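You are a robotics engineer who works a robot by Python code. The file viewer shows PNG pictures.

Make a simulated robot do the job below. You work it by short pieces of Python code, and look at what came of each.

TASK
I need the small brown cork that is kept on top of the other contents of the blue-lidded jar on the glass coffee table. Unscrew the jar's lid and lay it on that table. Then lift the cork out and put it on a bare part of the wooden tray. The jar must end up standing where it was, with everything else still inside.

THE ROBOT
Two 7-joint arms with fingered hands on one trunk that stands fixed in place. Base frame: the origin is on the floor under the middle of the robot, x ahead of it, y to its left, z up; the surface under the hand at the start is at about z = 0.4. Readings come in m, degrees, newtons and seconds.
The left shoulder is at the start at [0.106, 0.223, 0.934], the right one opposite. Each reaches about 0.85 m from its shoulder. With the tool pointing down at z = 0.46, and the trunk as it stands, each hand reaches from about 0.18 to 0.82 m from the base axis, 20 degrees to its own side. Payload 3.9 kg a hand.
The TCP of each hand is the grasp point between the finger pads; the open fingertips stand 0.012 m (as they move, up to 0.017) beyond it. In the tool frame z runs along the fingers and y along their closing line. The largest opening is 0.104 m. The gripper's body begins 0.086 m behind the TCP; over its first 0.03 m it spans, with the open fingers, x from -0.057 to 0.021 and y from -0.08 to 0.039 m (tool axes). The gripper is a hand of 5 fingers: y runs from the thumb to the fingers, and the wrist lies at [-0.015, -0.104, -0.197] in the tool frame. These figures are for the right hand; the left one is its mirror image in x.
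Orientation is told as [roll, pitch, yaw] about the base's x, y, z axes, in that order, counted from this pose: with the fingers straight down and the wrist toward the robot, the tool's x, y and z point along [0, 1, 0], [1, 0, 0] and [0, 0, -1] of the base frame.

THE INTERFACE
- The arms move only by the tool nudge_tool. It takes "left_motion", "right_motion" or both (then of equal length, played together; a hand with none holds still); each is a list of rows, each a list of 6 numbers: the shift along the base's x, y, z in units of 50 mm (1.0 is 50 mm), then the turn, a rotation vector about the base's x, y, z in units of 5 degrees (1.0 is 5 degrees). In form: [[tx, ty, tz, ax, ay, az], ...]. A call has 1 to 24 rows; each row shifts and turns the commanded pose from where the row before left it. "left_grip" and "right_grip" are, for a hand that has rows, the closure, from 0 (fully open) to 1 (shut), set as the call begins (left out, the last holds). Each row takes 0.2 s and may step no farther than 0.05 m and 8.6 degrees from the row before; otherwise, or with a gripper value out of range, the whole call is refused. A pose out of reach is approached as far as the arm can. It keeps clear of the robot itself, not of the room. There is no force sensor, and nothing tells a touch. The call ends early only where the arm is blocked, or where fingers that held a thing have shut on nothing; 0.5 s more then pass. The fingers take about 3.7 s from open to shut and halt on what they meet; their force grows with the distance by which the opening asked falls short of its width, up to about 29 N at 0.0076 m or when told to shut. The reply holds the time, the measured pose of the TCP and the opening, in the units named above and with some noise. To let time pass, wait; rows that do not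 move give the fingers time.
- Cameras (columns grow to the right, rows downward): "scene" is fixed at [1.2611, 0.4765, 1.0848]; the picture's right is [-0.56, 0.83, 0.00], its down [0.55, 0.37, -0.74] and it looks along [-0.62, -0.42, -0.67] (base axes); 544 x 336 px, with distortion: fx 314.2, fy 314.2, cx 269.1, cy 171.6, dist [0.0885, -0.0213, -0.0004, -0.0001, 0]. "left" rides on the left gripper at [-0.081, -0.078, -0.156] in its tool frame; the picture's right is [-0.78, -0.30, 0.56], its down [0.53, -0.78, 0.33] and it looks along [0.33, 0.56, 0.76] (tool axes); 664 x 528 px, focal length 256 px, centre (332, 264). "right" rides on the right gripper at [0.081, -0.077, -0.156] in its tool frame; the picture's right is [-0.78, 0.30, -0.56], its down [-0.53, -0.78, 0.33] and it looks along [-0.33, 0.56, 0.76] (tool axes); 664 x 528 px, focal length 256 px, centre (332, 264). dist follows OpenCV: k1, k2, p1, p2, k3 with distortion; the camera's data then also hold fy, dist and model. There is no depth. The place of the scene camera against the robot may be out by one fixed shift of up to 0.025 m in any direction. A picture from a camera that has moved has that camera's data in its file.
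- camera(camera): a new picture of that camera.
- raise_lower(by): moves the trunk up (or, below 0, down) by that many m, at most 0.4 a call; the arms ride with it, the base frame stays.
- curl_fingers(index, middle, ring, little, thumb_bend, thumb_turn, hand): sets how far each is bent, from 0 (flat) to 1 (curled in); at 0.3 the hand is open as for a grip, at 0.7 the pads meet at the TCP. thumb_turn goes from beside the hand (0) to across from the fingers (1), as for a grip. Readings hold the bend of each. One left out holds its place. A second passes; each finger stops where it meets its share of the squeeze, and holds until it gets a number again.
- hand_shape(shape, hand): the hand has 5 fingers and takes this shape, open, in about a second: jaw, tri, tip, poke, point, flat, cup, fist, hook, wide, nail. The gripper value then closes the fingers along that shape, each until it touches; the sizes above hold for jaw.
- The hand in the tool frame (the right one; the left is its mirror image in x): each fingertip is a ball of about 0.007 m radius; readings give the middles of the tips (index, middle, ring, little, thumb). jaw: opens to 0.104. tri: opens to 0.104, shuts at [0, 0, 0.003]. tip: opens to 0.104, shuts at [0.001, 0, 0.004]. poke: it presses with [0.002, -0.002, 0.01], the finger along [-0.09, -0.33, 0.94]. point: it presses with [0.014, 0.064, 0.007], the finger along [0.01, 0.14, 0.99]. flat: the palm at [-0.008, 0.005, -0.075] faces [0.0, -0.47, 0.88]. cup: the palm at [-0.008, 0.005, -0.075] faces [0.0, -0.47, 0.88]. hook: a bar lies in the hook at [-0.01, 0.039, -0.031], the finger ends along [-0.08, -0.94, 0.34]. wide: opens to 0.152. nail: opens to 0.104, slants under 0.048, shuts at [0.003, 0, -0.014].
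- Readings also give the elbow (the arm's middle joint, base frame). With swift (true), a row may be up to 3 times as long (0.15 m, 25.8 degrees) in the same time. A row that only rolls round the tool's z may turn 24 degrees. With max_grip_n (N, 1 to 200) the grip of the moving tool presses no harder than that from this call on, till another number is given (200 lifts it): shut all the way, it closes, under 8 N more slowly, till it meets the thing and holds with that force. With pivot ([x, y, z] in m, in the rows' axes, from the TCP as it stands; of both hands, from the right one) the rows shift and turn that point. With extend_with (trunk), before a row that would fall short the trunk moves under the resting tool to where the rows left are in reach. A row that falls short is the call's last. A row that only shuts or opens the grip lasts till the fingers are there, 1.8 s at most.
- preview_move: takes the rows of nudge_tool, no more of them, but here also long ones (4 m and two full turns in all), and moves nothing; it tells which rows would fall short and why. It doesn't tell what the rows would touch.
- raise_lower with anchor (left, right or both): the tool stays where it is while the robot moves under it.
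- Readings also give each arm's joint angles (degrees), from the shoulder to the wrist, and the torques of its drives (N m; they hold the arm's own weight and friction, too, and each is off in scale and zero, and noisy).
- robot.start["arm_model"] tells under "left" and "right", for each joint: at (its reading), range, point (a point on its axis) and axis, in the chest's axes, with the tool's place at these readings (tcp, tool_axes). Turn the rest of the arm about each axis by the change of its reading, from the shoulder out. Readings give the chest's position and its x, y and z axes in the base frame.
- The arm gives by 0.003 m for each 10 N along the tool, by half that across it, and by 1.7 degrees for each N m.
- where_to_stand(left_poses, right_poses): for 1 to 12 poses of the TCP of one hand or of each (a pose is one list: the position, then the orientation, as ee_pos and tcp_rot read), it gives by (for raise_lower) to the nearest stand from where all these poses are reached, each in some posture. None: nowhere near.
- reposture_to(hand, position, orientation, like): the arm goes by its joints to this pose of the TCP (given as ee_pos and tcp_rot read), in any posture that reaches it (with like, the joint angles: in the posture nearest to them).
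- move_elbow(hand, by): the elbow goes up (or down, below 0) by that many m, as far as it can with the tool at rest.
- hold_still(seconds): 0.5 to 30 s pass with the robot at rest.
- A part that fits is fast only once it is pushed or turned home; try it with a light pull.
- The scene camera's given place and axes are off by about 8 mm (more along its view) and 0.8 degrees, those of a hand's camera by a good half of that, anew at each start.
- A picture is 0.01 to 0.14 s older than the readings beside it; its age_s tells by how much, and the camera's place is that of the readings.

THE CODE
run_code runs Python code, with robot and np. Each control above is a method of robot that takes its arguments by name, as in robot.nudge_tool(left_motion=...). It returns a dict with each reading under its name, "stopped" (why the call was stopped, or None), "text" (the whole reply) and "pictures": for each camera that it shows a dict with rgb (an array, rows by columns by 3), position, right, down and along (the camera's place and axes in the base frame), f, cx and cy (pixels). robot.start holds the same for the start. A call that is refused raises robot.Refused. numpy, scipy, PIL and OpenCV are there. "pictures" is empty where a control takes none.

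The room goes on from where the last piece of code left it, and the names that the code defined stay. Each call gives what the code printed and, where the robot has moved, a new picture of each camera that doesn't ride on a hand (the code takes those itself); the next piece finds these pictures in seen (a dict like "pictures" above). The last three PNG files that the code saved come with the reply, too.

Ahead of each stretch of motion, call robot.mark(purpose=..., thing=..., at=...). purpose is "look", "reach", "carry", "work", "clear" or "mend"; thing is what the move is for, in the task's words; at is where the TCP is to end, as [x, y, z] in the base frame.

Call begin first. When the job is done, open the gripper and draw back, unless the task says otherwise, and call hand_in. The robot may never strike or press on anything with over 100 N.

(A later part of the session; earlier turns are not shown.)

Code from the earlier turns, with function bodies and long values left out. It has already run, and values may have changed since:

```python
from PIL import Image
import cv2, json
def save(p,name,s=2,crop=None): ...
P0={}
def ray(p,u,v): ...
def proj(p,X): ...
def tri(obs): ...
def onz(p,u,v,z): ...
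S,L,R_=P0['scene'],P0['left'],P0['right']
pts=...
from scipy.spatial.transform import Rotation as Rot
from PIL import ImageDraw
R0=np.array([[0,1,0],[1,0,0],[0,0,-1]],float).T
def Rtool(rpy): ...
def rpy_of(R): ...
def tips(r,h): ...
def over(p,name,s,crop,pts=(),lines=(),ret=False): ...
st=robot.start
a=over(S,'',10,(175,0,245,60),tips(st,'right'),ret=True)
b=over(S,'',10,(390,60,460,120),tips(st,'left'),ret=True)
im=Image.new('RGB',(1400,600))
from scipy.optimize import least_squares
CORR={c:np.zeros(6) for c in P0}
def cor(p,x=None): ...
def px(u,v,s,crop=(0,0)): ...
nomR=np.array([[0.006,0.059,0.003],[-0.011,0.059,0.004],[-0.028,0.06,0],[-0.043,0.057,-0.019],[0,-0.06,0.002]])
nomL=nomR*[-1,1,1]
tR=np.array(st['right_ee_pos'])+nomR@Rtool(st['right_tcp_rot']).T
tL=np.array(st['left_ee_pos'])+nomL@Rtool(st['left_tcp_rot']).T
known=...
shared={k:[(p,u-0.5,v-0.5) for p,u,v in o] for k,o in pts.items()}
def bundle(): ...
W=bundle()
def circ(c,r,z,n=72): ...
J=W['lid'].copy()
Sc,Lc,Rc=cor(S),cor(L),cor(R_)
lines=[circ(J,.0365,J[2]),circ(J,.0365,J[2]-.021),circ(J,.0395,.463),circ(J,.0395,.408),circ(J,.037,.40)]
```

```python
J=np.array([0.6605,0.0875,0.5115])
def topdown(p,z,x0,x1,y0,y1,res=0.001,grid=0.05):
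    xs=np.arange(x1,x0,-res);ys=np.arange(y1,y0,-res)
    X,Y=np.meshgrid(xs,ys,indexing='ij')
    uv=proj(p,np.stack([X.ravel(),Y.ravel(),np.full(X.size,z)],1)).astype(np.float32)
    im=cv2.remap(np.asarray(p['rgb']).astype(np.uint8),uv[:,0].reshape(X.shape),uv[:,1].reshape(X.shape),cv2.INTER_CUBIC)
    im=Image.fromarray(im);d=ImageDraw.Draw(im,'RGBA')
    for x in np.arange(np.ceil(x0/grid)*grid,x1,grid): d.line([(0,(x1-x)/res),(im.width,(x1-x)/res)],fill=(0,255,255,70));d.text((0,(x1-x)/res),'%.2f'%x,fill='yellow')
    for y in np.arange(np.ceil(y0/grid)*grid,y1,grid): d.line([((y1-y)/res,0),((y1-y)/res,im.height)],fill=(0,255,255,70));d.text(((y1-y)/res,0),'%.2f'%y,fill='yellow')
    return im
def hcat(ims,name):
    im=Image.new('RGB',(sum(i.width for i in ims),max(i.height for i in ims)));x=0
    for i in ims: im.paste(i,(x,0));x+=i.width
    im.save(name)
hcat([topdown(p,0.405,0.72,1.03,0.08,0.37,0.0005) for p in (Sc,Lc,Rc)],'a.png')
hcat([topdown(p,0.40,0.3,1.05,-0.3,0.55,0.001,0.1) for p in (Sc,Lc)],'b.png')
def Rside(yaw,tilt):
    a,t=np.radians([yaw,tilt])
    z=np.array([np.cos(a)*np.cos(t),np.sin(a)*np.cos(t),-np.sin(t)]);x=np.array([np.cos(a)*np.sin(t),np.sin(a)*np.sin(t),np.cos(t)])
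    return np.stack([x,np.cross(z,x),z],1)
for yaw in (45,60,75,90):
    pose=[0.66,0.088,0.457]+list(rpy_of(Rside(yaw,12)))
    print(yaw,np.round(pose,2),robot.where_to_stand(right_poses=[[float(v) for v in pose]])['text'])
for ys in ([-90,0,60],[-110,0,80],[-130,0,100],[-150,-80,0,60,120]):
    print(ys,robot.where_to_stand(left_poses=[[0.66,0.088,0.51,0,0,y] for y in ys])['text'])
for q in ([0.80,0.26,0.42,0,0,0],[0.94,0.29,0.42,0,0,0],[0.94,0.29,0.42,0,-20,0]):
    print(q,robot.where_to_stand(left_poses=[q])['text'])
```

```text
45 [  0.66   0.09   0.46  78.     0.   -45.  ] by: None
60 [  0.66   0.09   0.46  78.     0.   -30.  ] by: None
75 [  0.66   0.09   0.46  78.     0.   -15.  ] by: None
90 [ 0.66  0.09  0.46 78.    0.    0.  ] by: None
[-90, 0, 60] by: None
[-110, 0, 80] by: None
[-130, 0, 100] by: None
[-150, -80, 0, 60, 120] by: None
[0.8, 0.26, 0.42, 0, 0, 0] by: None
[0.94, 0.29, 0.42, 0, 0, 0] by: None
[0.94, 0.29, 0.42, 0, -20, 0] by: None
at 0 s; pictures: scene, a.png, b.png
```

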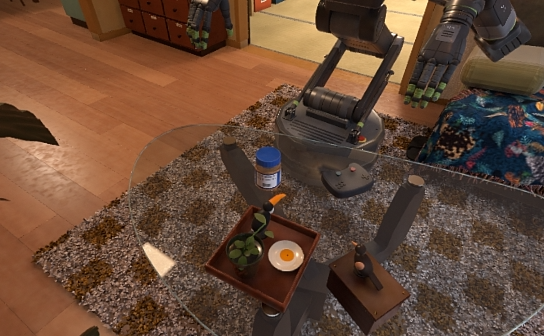

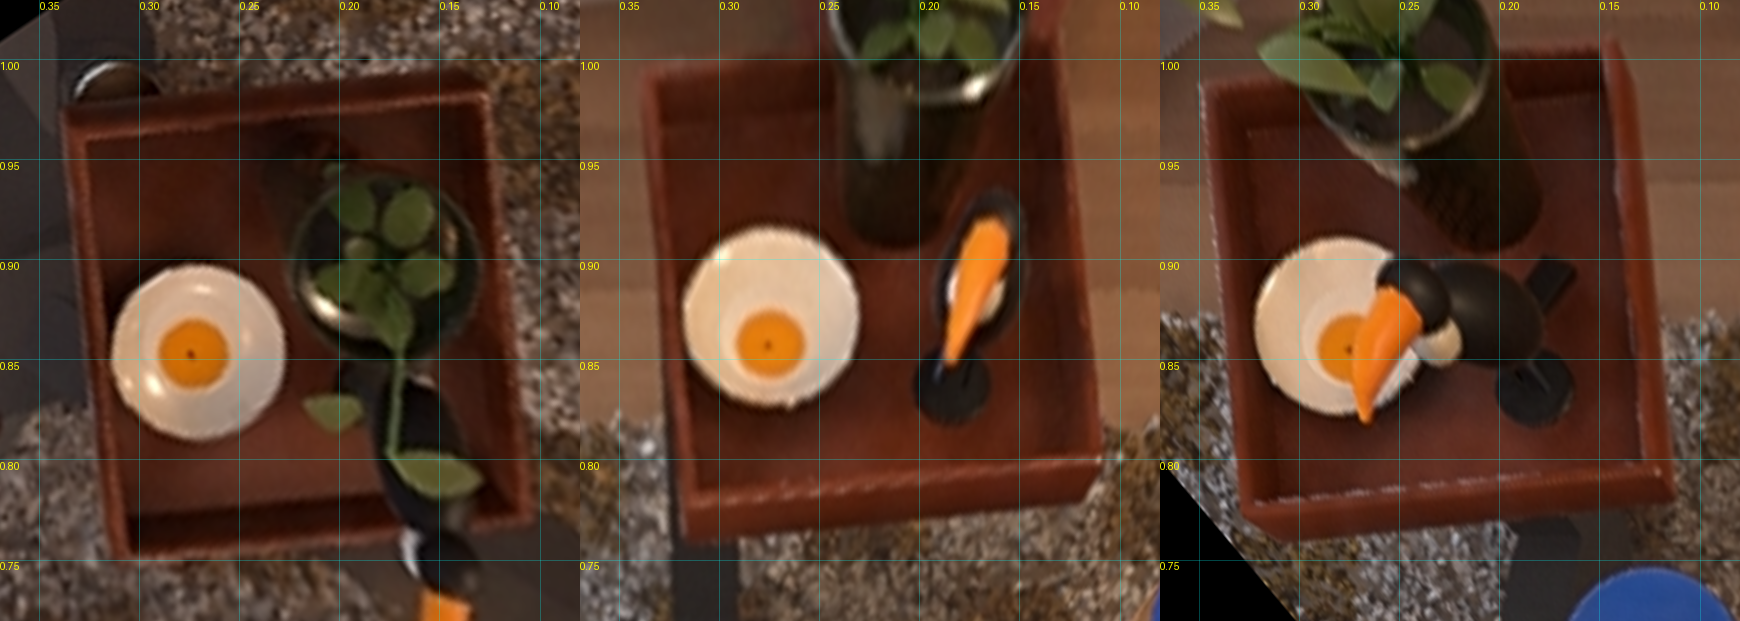

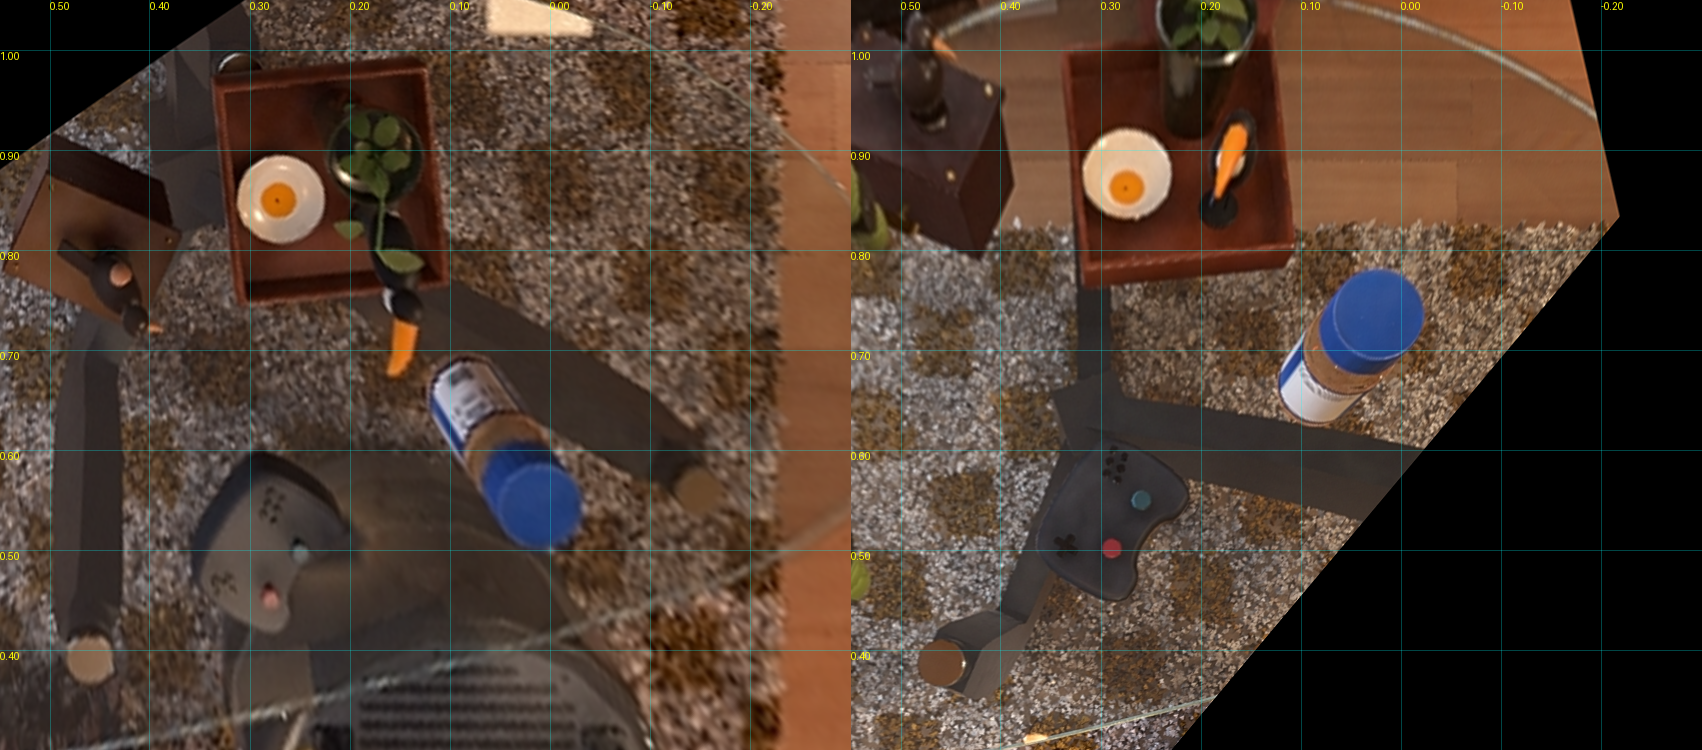

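```python
print(robot.where_to_stand(left_poses=[[0.4934,0.387,0.7241,0,0,0]]))
print(robot.where_to_stand(left_poses=[[0.66,0.088,0.51,0,0,0]]))
print(robot.where_to_stand(right_poses=[[0.66,0.088,0.51,0,0,0]]))
def row(p0,Ra,p1,Rb): return [float(v) for v in np.r_[(np.array(p1)-p0)/0.05,np.degrees(Rot.from_matrix(Rb@Ra.T).as_rotvec())/5]]
def rows_of(poses): return [row(*poses[i],*poses[i+1]) for i in range(len(poses)-1)]
pL=(np.array(st['left_ee_pos']),Rtool(st['left_tcp_rot']));pR=(np.array(st['right_ee_pos']),Rtool(st['right_tcp_rot']))
print(robot.preview_move(left_motion=rows_of([pL,(J,Rtool([0,0,0])),(J,Rtool([0,0,-45])),(J,Rtool([0,0,-90])),(J,Rtool([0,0,-120]))])))
print(robot.preview_move(left_motion=rows_of([pL,(J,Rtool([0,0,0])),(J,Rtool([0,0,45])),(J,Rtool([0,0,90])),(J,Rtool([0,0,120]))]))['text'])
for yaw in (45,60,75):
    Rs=Rside(yaw,12);G=np.array([0.66,0.088,0.457])
    print(yaw,robot.preview_move(right_motion=rows_of([pR,(G-0.09*Rs[:,2],Rs),(G,Rs)]))['text'])
```

```text
{'stopped': None, 'text': 'by: 0.0', 'by': 0.0, 'pictures': {}}
{'stopped': None, 'text': 'by: 0.0', 'by': 0.0, 'pictures': {}}
{'stopped': None, 'text': 'by: 0.0', 'by': 0.0, 'pictures': {}}
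{'stopped': None, 'text': 'left hand would fall short: row 4 (row 4: the arm is stretched; short by 0.002 m and 17.0 degrees; the last pose is in reach with the trunk moved by -0.05 m; with extend_with the robot looks for a place from which the rows are in reach)\nleft fingertips at the last pose, as now bent (base frame): [[0.625, 0.039, 0.509], [0.639, 0.03, 0.508], [0.653, 0.021, 0.512], [0.668, 0.016, 0.531], [0.688, 0.138, 0.51]]', 'left hand would fall short': 'row 4 (row 4: the arm is stretched; short by 0.002 m and 17.0 degrees; the last pose is in reach with the trunk moved by -0.05 m; with extend_with the robot looks for a place from which the rows are in reach)', 'left fingertips at the last pose, as now bent (base frame)': [[0.625, 0.039, 0.509], [0.639, 0.03, 0.508], [0.653, 0.021, 0.512], [0.668, 0.016, 0.531], [0.688, 0.138, 0.51]], 'pictures': {}}
left hand would fall short: row 4 (row 4: the arm is stretched; short by 0.001 m and 29.0 degrees; the last pose is in reach with the trunk moved by -0.05 m; with extend_with the robot looks for a place from which the rows are in reach)
left fingertips at the last pose, as now bent (base frame): [[0.635, 0.14, 0.509], [0.62, 0.132, 0.508], [0.605, 0.125, 0.512], [0.593, 0.114, 0.531], [0.688, 0.036, 0.51]]
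45 right hand would fall short: row 1, 2 (row 1: joint 7 at its end (1 is at the shoulder); short by 0.017 m and 4.0 degrees; another posture of the arm reaches the last pose; with extend_with the robot looks for a place from which the rows are in reach)
right fingertips at the last pose, as now bent (base frame): [[0.703, 0.048, 0.462], [0.702, 0.046, 0.445], [0.697, 0.041, 0.429], [0.68, 0.027, 0.418], [0.619, 0.13, 0.456]]
60 every row is in reach
right fingertips at the last pose, as now bent (base frame): [[0.711, 0.061, 0.462], [0.711, 0.058, 0.445], [0.707, 0.052, 0.429], [0.694, 0.034, 0.418], [0.609, 0.118, 0.456]]
75 every row is in reach
right fingertips at the last pose, as now bent (base frame): [[0.716, 0.075, 0.462], [0.716, 0.073, 0.445], [0.714, 0.065, 0.429], [0.707, 0.045, 0.418], [0.602, 0.104, 0.456]]
at 0 s; pictures: scene
```

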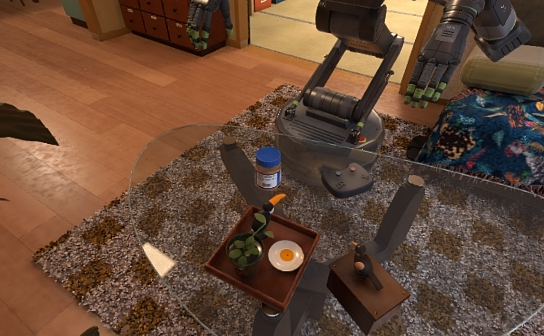

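```python
AM=st['arm_model']
def fk(h,q,r):
    m=AM[h];R=np.eye(3);t=np.zeros(3);ps=[]
    for i in range(7):
        p=np.array(m['point'][i]);a=np.array(m['axis'][i]);a/=np.linalg.norm(a)
        ps.append(R@p+t)
        Ri=Rot.from_rotvec(a*np.radians(q[i]-m['at'][i])).as_matrix()
        t=R@(p-Ri@p)+t;R=R@Ri
    C=np.array(r['chest axes']).T;c=np.array(r['chest position'])
    return C@(R@np.array(m['tcp'])+t)+c, C@R@np.array(m['tool_axes']).T, np.array(ps)@C.T+c
def ik(h,p,R,r,q0,w=0.002):
    rg=np.array(AM[h]['range']);q0=np.clip(q0,rg[:,0]+.1,rg[:,1]-.1)
    def f(q):
        a,B,_=fk(h,q,r);return np.r_[(a-p)*100,Rot.from_matrix(B@R.T).as_rotvec()*20,(q-q0)*w]
    s=least_squares(f,q0,bounds=(rg[:,0],rg[:,1]));return s.x,np.linalg.norm(s.fun[:6])
print(fk('left',st['left_joint angles'],st)[2].round(3))
for yaw in (50,60,70,80):
    Rs=Rside(yaw,12);q=np.array(st['right_joint angles'])
    for s in np.linspace(0.1,1,6):
        q,e=ik('right',pR[0]+(G-pR[0])*s,Rot.from_rotvec(Rot.from_matrix(Rs@pR[1].T).as_rotvec()*s).as_matrix()@pR[1],st,q)
    print(yaw,q.round(0),round(e,3),fk('right',q,st)[2][[3,5,6]].round(3).tolist())
for q in ([0.795,0.26,0.42,0,0,0],[0.795,0.26,0.42,0,0,-85],[0.795,0.26,0.42,0,0,90],[0.80,0.24,0.42,0,0,-45],[0.93,0.285,0.42,0,0,0],[0.93,0.285,0.42,0,-15,0],[0.93,0.285,0.42,0,-30,0],[0.81,0.15,0.42,0,0,0]):
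    print(q,robot.preview_move(left_motion=rows_of([pL,(np.array(q[:3]),Rtool(q[3:]))]))['text'].split('\n')[0])
```

```text
[[0.105 0.152 0.934]
 [0.105 0.222 0.934]
 [0.112 0.302 0.878]
 [0.146 0.493 0.753]
 [0.231 0.473 0.8  ]
 [0.386 0.4   0.913]
 [0.419 0.4   0.869]]
50 [ 40. -23.   0.  34.  -2.  24.  62.] 0.005 [[0.227, -0.096, 0.657], [0.454, 0.005, 0.483], [0.507, 0.017, 0.474]]
60 [ 42. -15. -16.  36.  -3.  20.  78.] 0.003 [[0.241, -0.136, 0.648], [0.472, -0.03, 0.483], [0.522, -0.009, 0.474]]
70 [ 50.  -5. -45.  31.  17.  22.  86.] 0.003 [[0.28, -0.182, 0.659], [0.495, -0.061, 0.483], [0.541, -0.031, 0.474]]
80 [ 61.  -5. -78.  16.  32.  34. 102.] 0.013 [[0.322, -0.176, 0.692], [0.523, -0.087, 0.483], [0.563, -0.05, 0.474]]
[0.795, 0.26, 0.42, 0, 0, 0] left hand would fall short: row 1 (row 1: the arm is stretched; short by 0.042 m and 0.0 degrees; the last pose is in reach with the trunk moved by -0.05 m; with extend_with the robot looks for a place from which the rows are in reach)
[0.795, 0.26, 0.42, 0, 0, -85] left hand would fall short: row 1 (row 1: the arm is stretched; short by 0.128 m and 24.0 degrees; no clear posture reaches the last pose from here; with extend_with the robot looks for a place from which the rows are in reach)
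[0.795, 0.26, 0.42, 0, 0, 90] left hand would fall short: row 1 (row 1: the arm is stretched; short by 0.096 m and 19.0 degrees; no clear posture reaches the last pose from here; with extend_with the robot looks for a place from which the rows are in reach)
[0.8, 0.24, 0.42, 0, 0, -45] left hand would fall short: row 1 (row 1: the arm is stretched; short by 0.085 m and 8.0 degrees; no clear posture reaches the last pose from here; with extend_with the robot looks for a place from which the rows are in reach)
[0.93, 0.285, 0.42, 0, 0, 0] left hand would fall short: row 1 (row 1: the arm is stretched; short by 0.17 m and 0.0 degrees; no clear posture reaches the last pose from here; with extend_with the robot looks for a place from which the rows are in reach)
[0.93, 0.285, 0.42, 0, -15, 0] left hand would fall short: row 1 (row 1: the arm is stretched; short by 0.146 m and 4.0 degrees; no clear posture reaches the last pose from here; with extend_with the robot looks for a place from which the rows are in reach)
[0.93, 0.285, 0.42, 0, -30, 0] left hand would fall short: row 1 (row 1: the arm is stretched; short by 0.132 m and 7.0 degrees; no clear posture reaches the last pose from here; with extend_with the robot looks for a place from which the rows are in reach)
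[0.81, 0.15, 0.42, 0, 0, 0] left hand would fall short: row 1 (row 1: the arm is stretched; short by 0.057 m and 0.0 degrees; the last pose is in reach with the trunk moved by -0.05 m; with extend_with the robot looks for a place from which the rows are in reach)
at 0 s; pictures: scene
```

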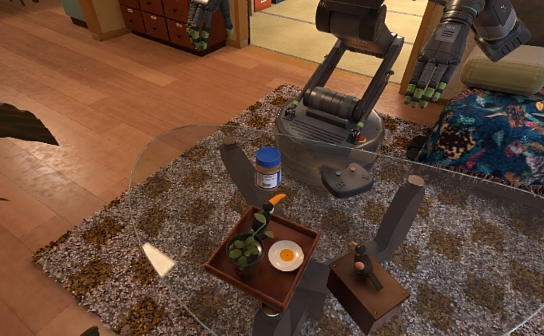

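```python
robot.mark(purpose="reach",thing="blue-lidded jar",at=[0.588,-0.136,0.687])
r=robot.raise_lower(by=-0.075);print(r['text'])
def cam(c):
    p=robot.camera(camera=c)['pictures'][c];p['name']=c;return p
def pose(r,h): return np.array(r[h+'_ee_pos']),Rtool(r[h+'_tcp_rot'])
L1,R1=cam('left'),cam('right')
def jarlines(): return [circ(J,.0355,J[2]),circ(J,.0355,J[2]-.021),circ(J,.039,.468),circ(J,.037,.40)]
over(cor(L1),'left.png',2,None,lines=jarlines());over(cor(R1),'right.png',2,None,lines=jarlines())
pL,pR=pose(r,'left'),pose(r,'right')
for q in ([0.795,0.26,0.42,0,0,0],[0.795,0.26,0.42,0,0,-85],[0.795,0.26,0.42,0,0,90],[0.80,0.24,0.42,0,0,-45],[0.80,0.24,0.42,0,0,45],[0.93,0.285,0.42,0,0,0],[0.93,0.285,0.42,0,-30,0],[0.81,0.15,0.42,0,0,0]):
    print(q,robot.preview_move(left_motion=rows_of([pL,(np.array(q[:3]),Rtool(q[3:]))]))['text'].split('\n')[0])
```

```text
clock: 1.5
left_ee_pos: [0.4918, 0.3878, 0.6519]
left_tcp_rot: [-0.1, -0.1, 0.2]
left_gripper_width: 0.1036
left_shape: jaw
left_bend: [0.3, 0.3, 0.3, 0.3, 0.3, 0.97]
left_fingertips: [[-0.0067, 0.0574, 0.0022], [0.0109, 0.0588, 0.004], [0.028, 0.0598, -0.0004], [0.0432, 0.0567, -0.0185], [-0.0003, -0.06, 0.0032]]
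left_joint angles: [22.7, 63.2, 26.8, 132.0, 62.1, -87.7, 26.7]
left_joint torques: [5.57, 10.39, 5.64, 2.1, -0.43, 0.81, -0.01]
left_elbow: [0.1497, 0.5218, 0.6889]
right_ee_pos: [0.5871, -0.1376, 0.6888]
right_tcp_rot: [-0.2, -0.2, 0.1]
right_gripper_width: 0.1036
right_shape: jaw
right_bend: [0.3, 0.3, 0.3, 0.3, 0.3, 0.97]
right_fingertips: [[0.0053, 0.0589, 0.0025], [-0.0109, 0.0586, 0.004], [-0.0283, 0.0594, 0.0], [-0.0425, 0.0574, -0.0188], [0.0006, -0.0582, 0.0019]]
right_joint angles: [86.2, 28.6, -38.9, 122.4, 37.5, -114.5, 52.4]
right_joint torques: [14.22, 1.75, 2.48, 0.74, -0.72, 0.58, -0.03]
right_elbow: [0.4032, -0.3675, 0.6794]
trunk travel left (down, up): [-0.004, 0.388]
chest position: [0.1182, 0.001, 0.8608]
chest axes: [[0.8627, -0.0006, -0.5058], [0.0, 1.0, -0.0011], [0.5058, 0.0009, 0.8627]]
[0.795, 0.26, 0.42, 0, 0, 0] every row is in reach
[0.795, 0.26, 0.42, 0, 0, -85] left hand would fall short: row 1 (row 1: the arm is stretched; short by 0.06 m and 13.0 degrees; no clear posture reaches the last pose from here; with extend_with the robot looks for a place from which the rows are in reach)
[0.795, 0.26, 0.42, 0, 0, 90] left hand would fall short: row 1 (row 1: the arm is stretched; short by 0.028 m and 6.0 degrees; no clear posture reaches the last pose from here; with extend_with the robot looks for a place from which the rows are in reach)
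[0.8, 0.24, 0.42, 0, 0, -45] left hand would fall short: row 1 (row 1: the arm is stretched; short by 0.005 m and 0.0 degrees; another posture of the arm reaches the last pose; with extend_with the robot looks for a place from which the rows are in reach)
[0.8, 0.24, 0.42, 0, 0, 45] every row is in reach
[0.93, 0.285, 0.42, 0, 0, 0] left hand would fall short: row 1 (row 1: the arm is stretched; short by 0.088 m and 0.0 degrees; no clear posture reaches the last pose from here; with extend_with the robot looks for a place from which the rows are in reach)
[0.93, 0.285, 0.42, 0, -30, 0] left hand would fall short: row 1 (row 1: the arm is stretched; short by 0.038 m and 2.0 degrees; no clear posture reaches the last pose from here; with extend_with the robot looks for a place from which the rows are in reach)
[0.81, 0.15, 0.42, 0, 0, 0] every row is in reach
at 2 s; pictures: scene, left.png, right.png
```

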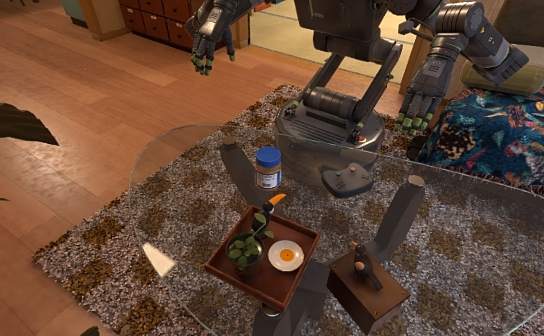

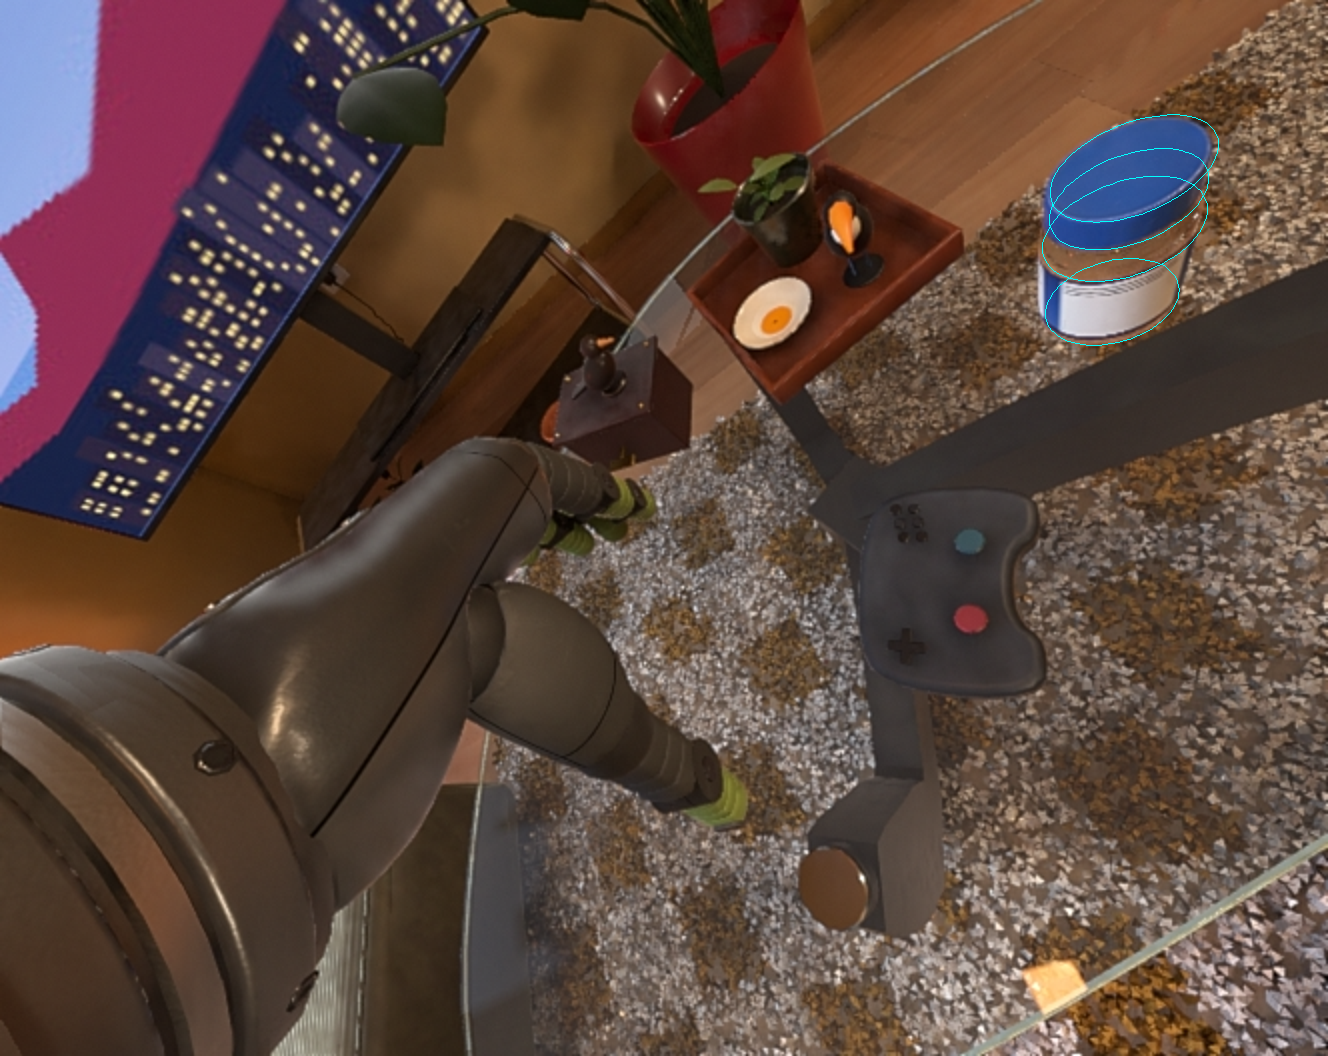

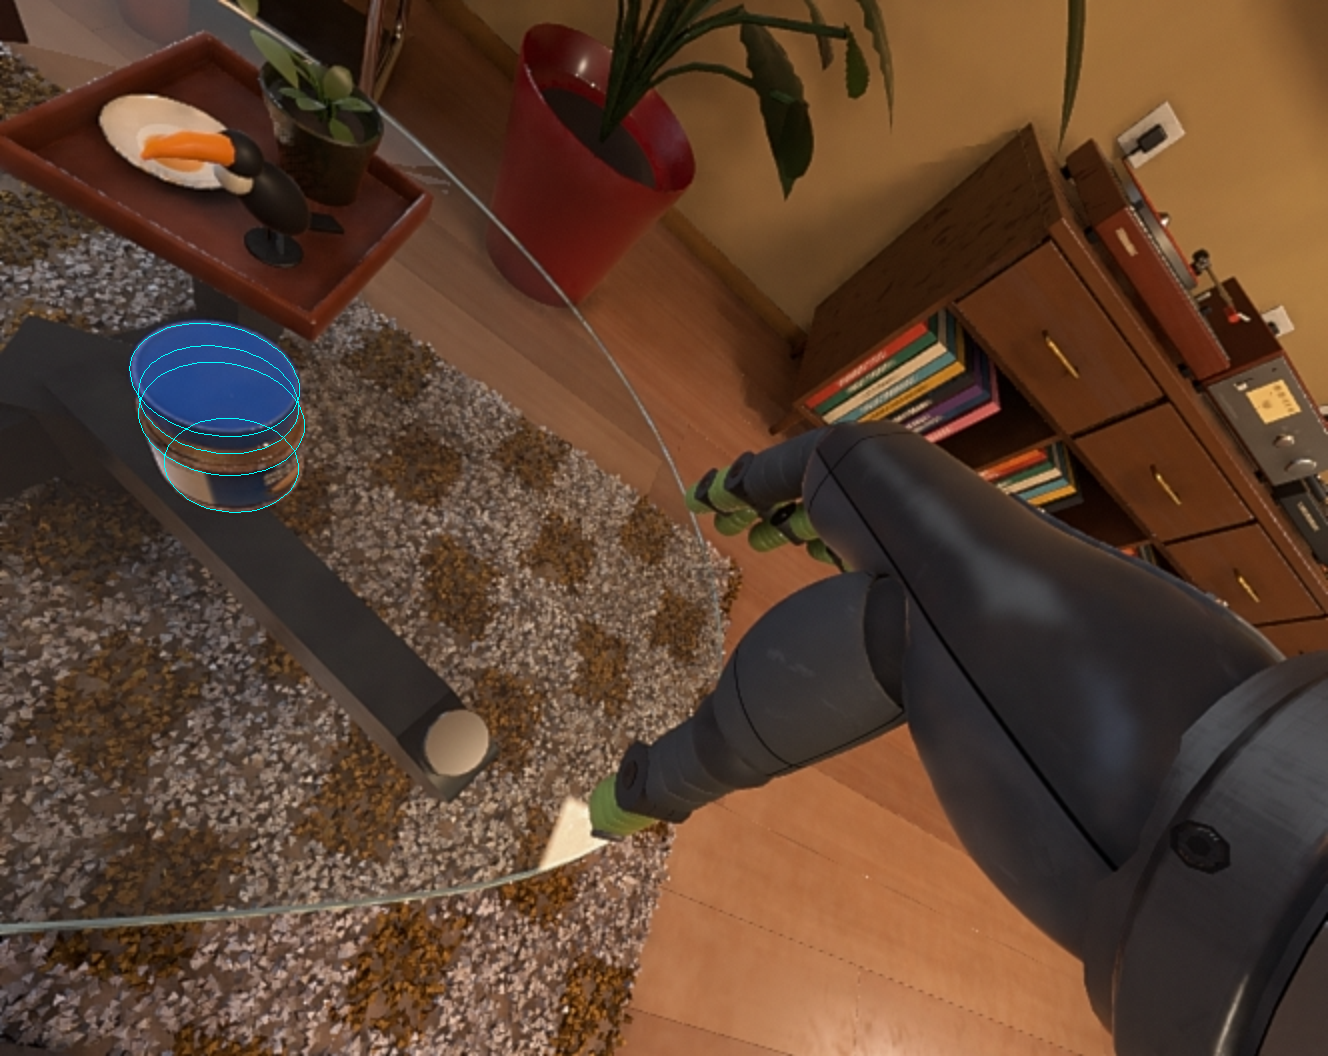

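```python
from scipy.spatial.transform import Slerp
def bez(ctrl,s):
    P=[np.array(c,float) for c in ctrl]
    while len(P)>1: P=[P[i]*(1-s)+P[i+1]*s for i in range(len(P)-1)]
    return P[0]
def path(p0,ctrl,R1,n,rot_span=(0,1),ease=True):
    out=[p0];rv=Rot.from_matrix(R1@p0[1].T).as_rotvec()
    for i in range(1,n+1):
        t=i/n;s=(0.5*t+0.5*(3*t*t-2*t**3)) if ease else t
        k=np.clip((s-rot_span[0])/(rot_span[1]-rot_span[0]),0,1)
        out.append((bez([p0[0]]+list(ctrl),s),Rot.from_rotvec(rv*k).as_matrix()@p0[1]))
    return out
def chk(rows): a=np.array(rows);return len(rows),round(np.linalg.norm(a[:,:3],axis=1).max()*.05,4),round(np.linalg.norm(a[:,3:],axis=1).max()*5,2)
for seq in ([0,-60,-120,-135,-150,-165,-180],[0,45,90,105,120,135,150]):
    print(seq,robot.preview_move(left_motion=rows_of([pL]+[(J,Rtool([0,0,y])) for y in seq]))['text'].split('\n')[0])
Rs=Rside(70,12);hz=np.array([Rs[0,2],Rs[1,2],0]);hz/=np.linalg.norm(hz)
G=np.array([J[0],J[1],0.457])+0.002*hz
preG=G-0.075*Rs[:,2]
pr=path(pR,[[0.60,-0.12,0.53],preG-0.06*Rs[:,2],preG],Rs,22,(0,0.92))
pl=path(pL,[[0.62,0.2,0.66],J+[0,0,0.11],J+[0,0,0.055]],Rtool([0,0,-120]),22)
print(chk(rows_of(pr)),chk(rows_of(pl)))
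print(robot.preview_move(left_motion=rows_of(pl),right_motion=rows_of(pr))['text'])
for h,pp in (('right',pr),('left',pl)):
    q=np.array(r[h+'_joint angles'])
    for i,(p,R) in enumerate(pp):
        q,e=ik(h,p,R,r,q)
        if i%3==1: print(h,i,p.round(3),q.round(0),round(e,2),fk(h,q,r)[2][[3,5]].round(3).tolist())
for y in range(-120,130,20):
    q,e=ik('left',J,Rtool([0,0,y]),r,q);print(y,q.round(0),round(e,2),fk(h,q,r)[2][[3,5]].round(3).tolist())
```

```text
[0, -60, -120, -135, -150, -165, -180] left hand would fall short: row 6, 7 (row 6: joint 4 at its end (1 is at the shoulder); short by 0.002 m and 8.0 degrees; no clear posture reaches the last pose from here; it does with the tool turned by [0.0, -30.0, 0.0] degrees about the base axes; with extend_with the robot looks for a place from which the rows are in reach)
[0, 45, 90, 105, 120, 135, 150] left hand would fall short: row 3, 4, 5, 6, 7 (row 3: the arm would meet the robot's body; short by 0.001 m and 6.0 degrees; no clear posture reaches the last pose from here; it does with the tool turned by [-8.0, -13.0, 0.0] degrees about the base axes; with extend_with the robot looks for a place from which the rows are in reach)
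(22, np.float64(0.0179), np.float64(4.95)) (22, np.float64(0.0264), np.float64(6.82))
every row is in reach
left fingertips at the last pose, as now bent (base frame): [[0.626, 0.039, 0.561], [0.64, 0.029, 0.56], [0.655, 0.02, 0.564], [0.669, 0.015, 0.583], [0.69, 0.137, 0.562]]
right fingertips at the last pose, as now bent (base frame): [[0.692, 0.005, 0.475], [0.692, 0.002, 0.459], [0.689, -0.005, 0.443], [0.68, -0.025, 0.432], [0.581, 0.042, 0.47]]
right 1 [ 0.588 -0.136  0.677] [  85.   29.  -38.  122.   37. -112.   53.] 0.0 [[0.396, -0.371, 0.675], [0.482, -0.157, 0.872]]
right 4 [ 0.592 -0.127  0.631] [  74.   31.  -36.  123.   34. -100.   56.] 0.0 [[0.357, -0.384, 0.635], [0.479, -0.175, 0.818]]
right 7 [ 0.599 -0.109  0.581] [ 61.  32. -33. 122.  29. -83.  61.] 0.0 [[0.307, -0.388, 0.595], [0.476, -0.19, 0.75]]
right 10 [ 0.606 -0.083  0.538] [ 49.  29. -30. 118.  25. -64.  64.] 0.0 [[0.258, -0.374, 0.561], [0.472, -0.194, 0.678]]
right 13 [ 0.615 -0.051  0.506] [ 41.  23. -28. 111.  23. -45.  67.] 0.0 [[0.222, -0.345, 0.535], [0.469, -0.186, 0.61]]
right 16 [ 0.623 -0.021  0.487] [ 37.  17. -28. 102.  24. -28.  67.] 0.0 [[0.203, -0.312, 0.52], [0.466, -0.167, 0.552]]
right 19 [0.631 0.004 0.477] [ 36.  13. -29.  94.  28. -13.  68.] 0.0 [[0.2, -0.289, 0.514], [0.466, -0.144, 0.507]]
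right 22 [0.636 0.02  0.473] [ 37.  11. -30.  90.  27. -11.  68.] 0.0 [[0.205, -0.274, 0.512], [0.471, -0.128, 0.499]]
left 1 [0.502 0.373 0.652] [ 29.  67.  20. 130.  65. -85.  27.] 0.0 [[0.164, 0.528, 0.71], [0.398, 0.394, 0.85]]
left 4 [0.539 0.316 0.653] [ 54.  62.  -6. 126.  65. -86.  21.] 0.0 [[0.229, 0.513, 0.699], [0.442, 0.36, 0.85]]
left 7 [0.58  0.249 0.648] [ 69.  50. -19. 117.  66. -89.   6.] 0.0 [[0.299, 0.469, 0.675], [0.5, 0.319, 0.846]]
left 10 [0.615 0.186 0.638] [ 78.  39. -28. 104.  70. -89. -12.] 0.0 [[0.354, 0.421, 0.669], [0.564, 0.278, 0.835]]
left 13 [0.64  0.136 0.621] [ 84.  29. -33.  89.  76. -91. -33.] 0.0 [[0.394, 0.374, 0.673], [0.624, 0.241, 0.818]]
left 16 [0.654 0.105 0.601] [ 89.  22. -37.  74.  80. -95. -55.] 0.0 [[0.421, 0.332, 0.685], [0.673, 0.208, 0.798]]
left 19 [0.659 0.09  0.581] [  93.   16.  -41.   61.   83. -100.  -73.] 0.0 [[0.439, 0.3, 0.699], [0.707, 0.185, 0.779]]
left 22 [0.66  0.088 0.566] [  96.   12.  -43.   52.   83. -104.  -87.] 0.0 [[0.448, 0.28, 0.71], [0.726, 0.17, 0.764]]
-120 [ 92.  11. -45.  48.  81. -99. -92.] 0.0 [[0.441, 0.273, 0.691], [0.726, 0.17, 0.709]]
-100 [ 85.  17. -41.  62.  78. -90. -71.] 0.0 [[0.418, 0.304, 0.662], [0.693, 0.188, 0.709]]
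-80 [ 79.  20. -38.  75.  70. -82. -49.] 0.0 [[0.393, 0.324, 0.637], [0.657, 0.193, 0.709]]
-60 [ 73.  21. -35.  86.  57. -77. -26.] 0.0 [[0.372, 0.331, 0.616], [0.621, 0.185, 0.709]]
-40 [ 69.  20. -33.  93.  41. -78.  -3.] 0.0 [[0.356, 0.323, 0.597], [0.59, 0.166, 0.709]]
-20 [ 66.  16. -33.  98.  23. -83.  17.] 0.0 [[0.347, 0.302, 0.582], [0.567, 0.137, 0.709]]
0 [ 65.  11. -34.  98.   7. -90.  35.] 0.0 [[0.345, 0.272, 0.573], [0.556, 0.102, 0.709]]
20 [ 65.   5. -35.  95.  -6. -99.  50.] 0.0 [[0.349, 0.238, 0.572], [0.557, 0.066, 0.709]]
40 [  67.   -1.  -35.   88.  -17. -107.   65.] 0.0 [[0.358, 0.204, 0.579], [0.571, 0.032, 0.709]]
60 [  70.   -7.  -32.   79.  -24. -115.   79.] 0.0 [[0.369, 0.17, 0.594], [0.595, 0.005, 0.709]]
80 [  71.  -21.  -15.   67.  -46. -115.   86.] 0.0 [[0.363, 0.101, 0.615], [0.628, -0.013, 0.709]]
100 [  79.  -23.   -6.   51.  -46. -115.  106.] 2.33 [[0.388, 0.093, 0.649], [0.669, -0.01, 0.698]]
120 [ 102.  -23.    7.   11.  -37. -115.  138.] 1.34 [[0.442, 0.097, 0.756], [0.718, -0.017, 0.703]]
at 2 s; pictures: scene
```

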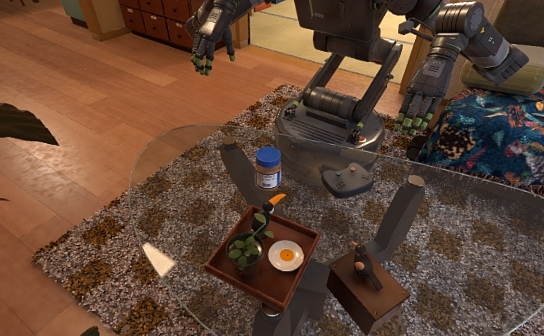

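```python
CMD={'left':pL,'right':pR}
def brief(r):
    print('t',r.get('clock'),'stopped:',r['stopped'])
    for h in ('left','right'):
        print(h,r[h+'_ee_pos'],r[h+'_tcp_rot'],'w',r[h+'_gripper_width'],'bend',r[h+'_bend'],'\n   tips',r[h+'_fingertips'],'\n   q',r[h+'_joint angles'],'tq',r[h+'_joint torques'],'elb',r[h+'_elbow'],'err',((np.array(r[h+'_ee_pos'])-CMD[h][0])*1000).round(1))
    print('chest',r['chest position'])
    for k in r:
        if k not in st: print(k,r[k])
def go(left=None,right=None,quiet=False,**kw):
    global r
    a={}
    if left: a['left_motion']=rows_of(left)
    if right: a['right_motion']=rows_of(right)
    r=robot.nudge_tool(**a,**kw)
    if left: CMD['left']=left[-1]
    if right: CMD['right']=right[-1]
    if not quiet or r['stopped']: brief(r)
    return r
pl=path(pL,[[0.62,0.2,0.66],J+[0,0,0.10],J+[0,0,0.045]],Rtool([0,0,-135]),22)
print(chk(rows_of(pl)))
pv=robot.preview_move(left_motion=rows_of(pl),right_motion=rows_of(pr))['text'];print(pv)
assert pv.startswith('every')
robot.mark(purpose="reach",thing="blue-lidded jar and its lid",at=[float(v) for v in pl[-1][0]])
r=robot.hand_shape(shape='tri',hand='left')
go(pl,pr)
L2,R2,S2=cam('left'),cam('right'),cam('scene');r2=r
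over(cor(L2),'left.png',2,None,lines=jarlines());over(cor(R2),'right.png',2,None,lines=jarlines(),pts=tips(r,'left'));over(cor(S2),'scene.png',5,(150,40,380,240),pts=np.r_[tips(r,'left'),tips(r,'right')])
```

```text
(22, np.float64(0.0264), np.float64(7.67))
every row is in reach
left fingertips at the last pose, as now bent (base frame): [[0.615, 0.049, 0.551], [0.626, 0.037, 0.55], [0.638, 0.024, 0.554], [0.65, 0.015, 0.573], [0.702, 0.127, 0.553]]
right fingertips at the last pose, as now bent (base frame): [[0.692, 0.005, 0.475], [0.692, 0.002, 0.459], [0.689, -0.005, 0.443], [0.68, -0.025, 0.432], [0.581, 0.042, 0.47]]
t 8.0 stopped: None
left [0.661, 0.0858, 0.5547] [-0.1, -0.1, -135.2] w 0.102 bend [0.31, 0.3, 0.95, 0.96, 0.3, 0.97] 
   tips [[-0.0095, 0.058, 0.0033], [0.0093, 0.0595, 0.0047], [0.0247, -0.0083, -0.0551], [0.0361, -0.0079, -0.0614], [0.0004, -0.06, 0.0012]] 
   q [101.4, 9.9, -57.8, 41.7, 92.1, -104.9, -103.9] tq [20.39, -0.14, 4.33, 4.1, 0.76, -0.07, 0.07] elb [0.4618, 0.2641, 0.7363] err [ 0.5 -1.7 -1.8]
right [0.635, 0.0207, 0.4697] [78.0, 0.2, -19.7] w 0.1036 bend [0.3, 0.3, 0.3, 0.3, 0.3, 0.97] 
   tips [[0.0053, 0.0589, 0.0025], [-0.0109, 0.0586, 0.004], [-0.0283, 0.0594, 0.0], [-0.0425, 0.0574, -0.0188], [0.0006, -0.0582, 0.0019]] 
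   q [37.9, 12.7, -33.0, 89.2, 20.2, -8.3, 77.4] tq [9.52, -0.96, -0.13, 6.31, -0.15, 1.22, -0.07] elb [0.2108, -0.2846, 0.515] err [-1.1  0.3 -2.9]
chest [0.12, -0.0012, 0.8604]
left joints allow a turn about the tool's z of [30.0, -270.0]
right joints allow a turn about the tool's z of [190.0, -310.0]
at 8 s; pictures: scene, left.png, right.png, scene.png
```

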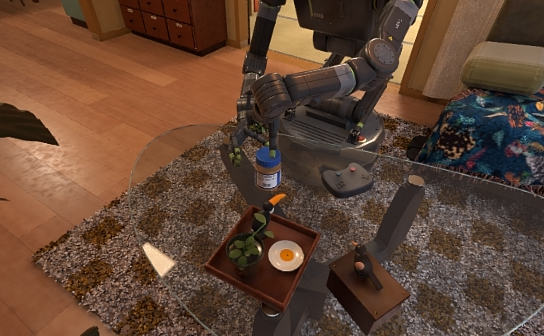

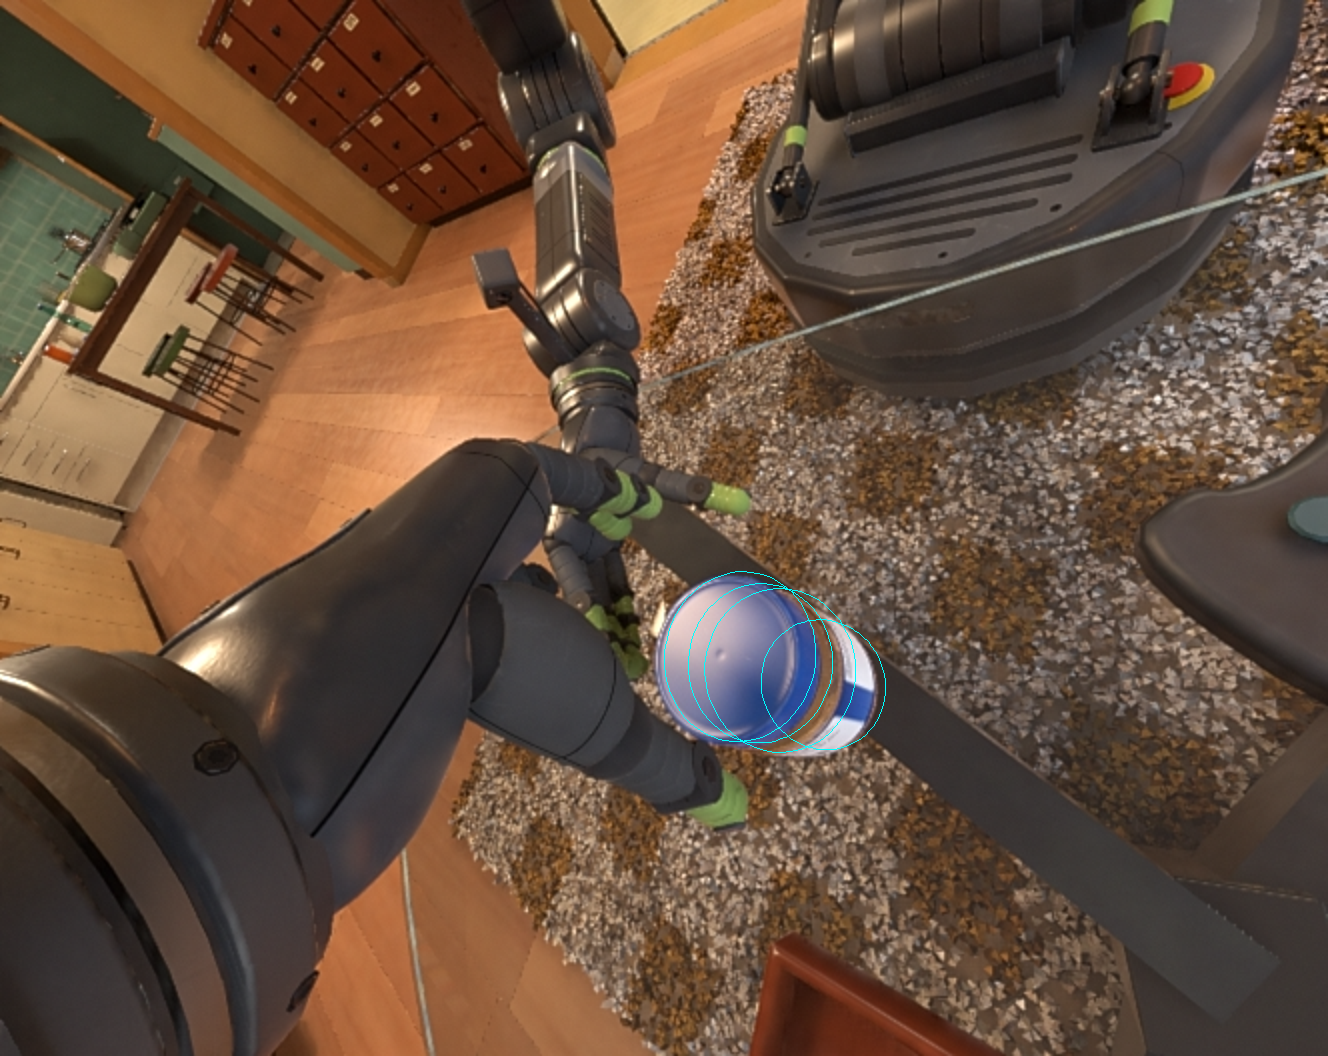

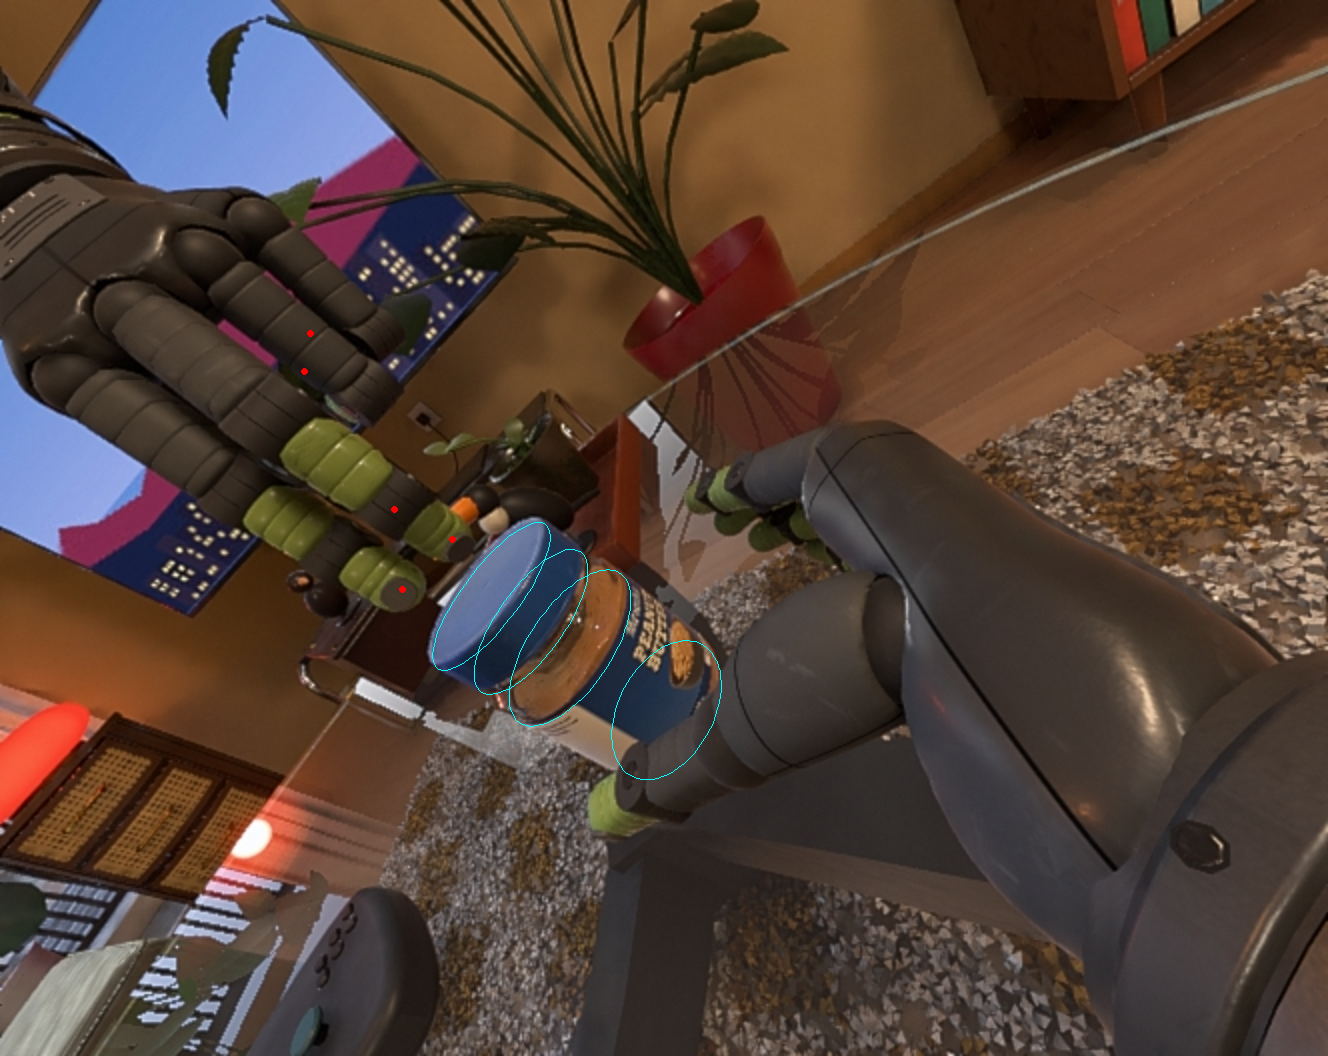

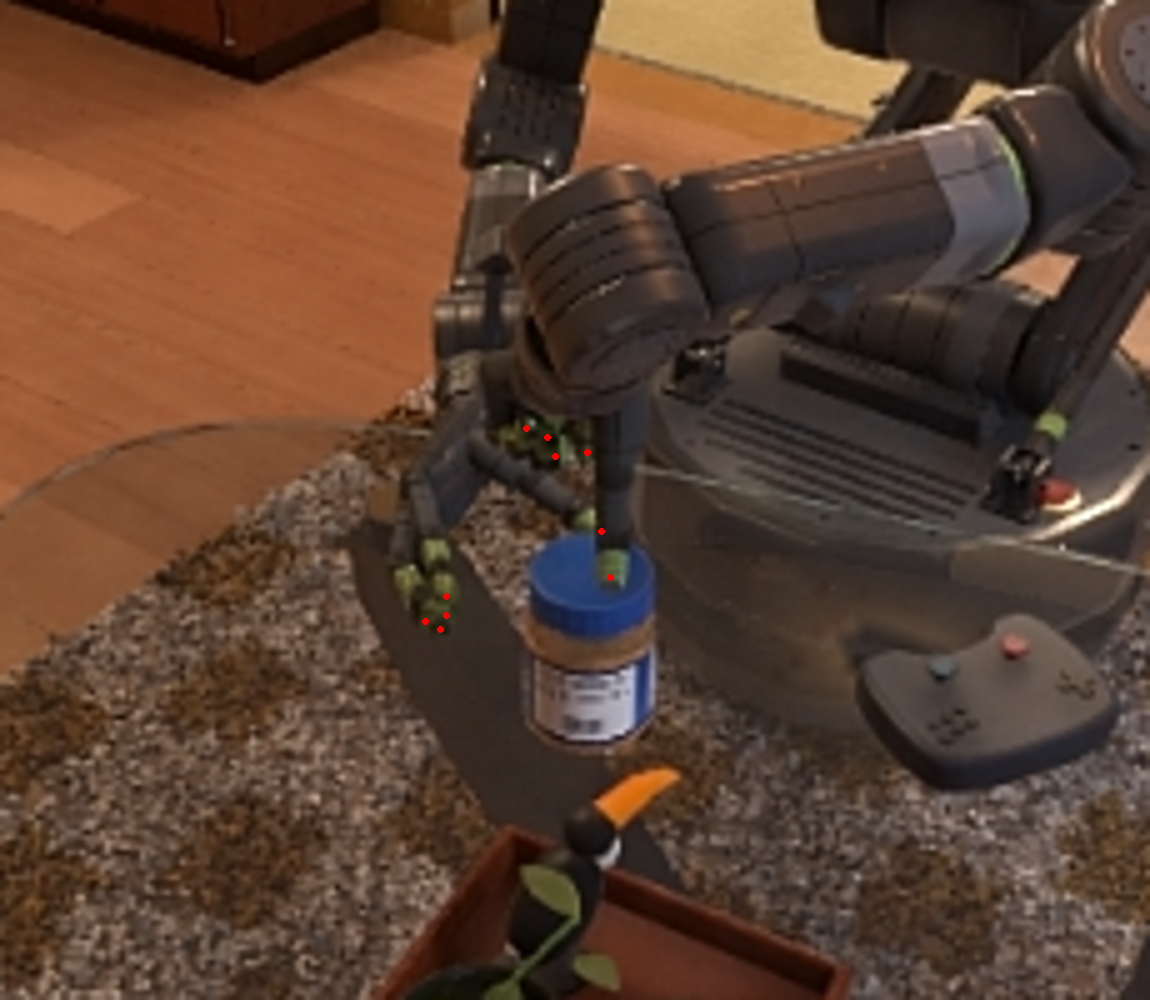

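```python
over(cor(L2),'left.png',6,(280,215,460,395),pts=tips(r,'right'));over(cor(R2),'right.png',6,(160,230,380,410),pts=tips(r,'left'))
```

```text
at 8 s; pictures: left.png, right.png
```

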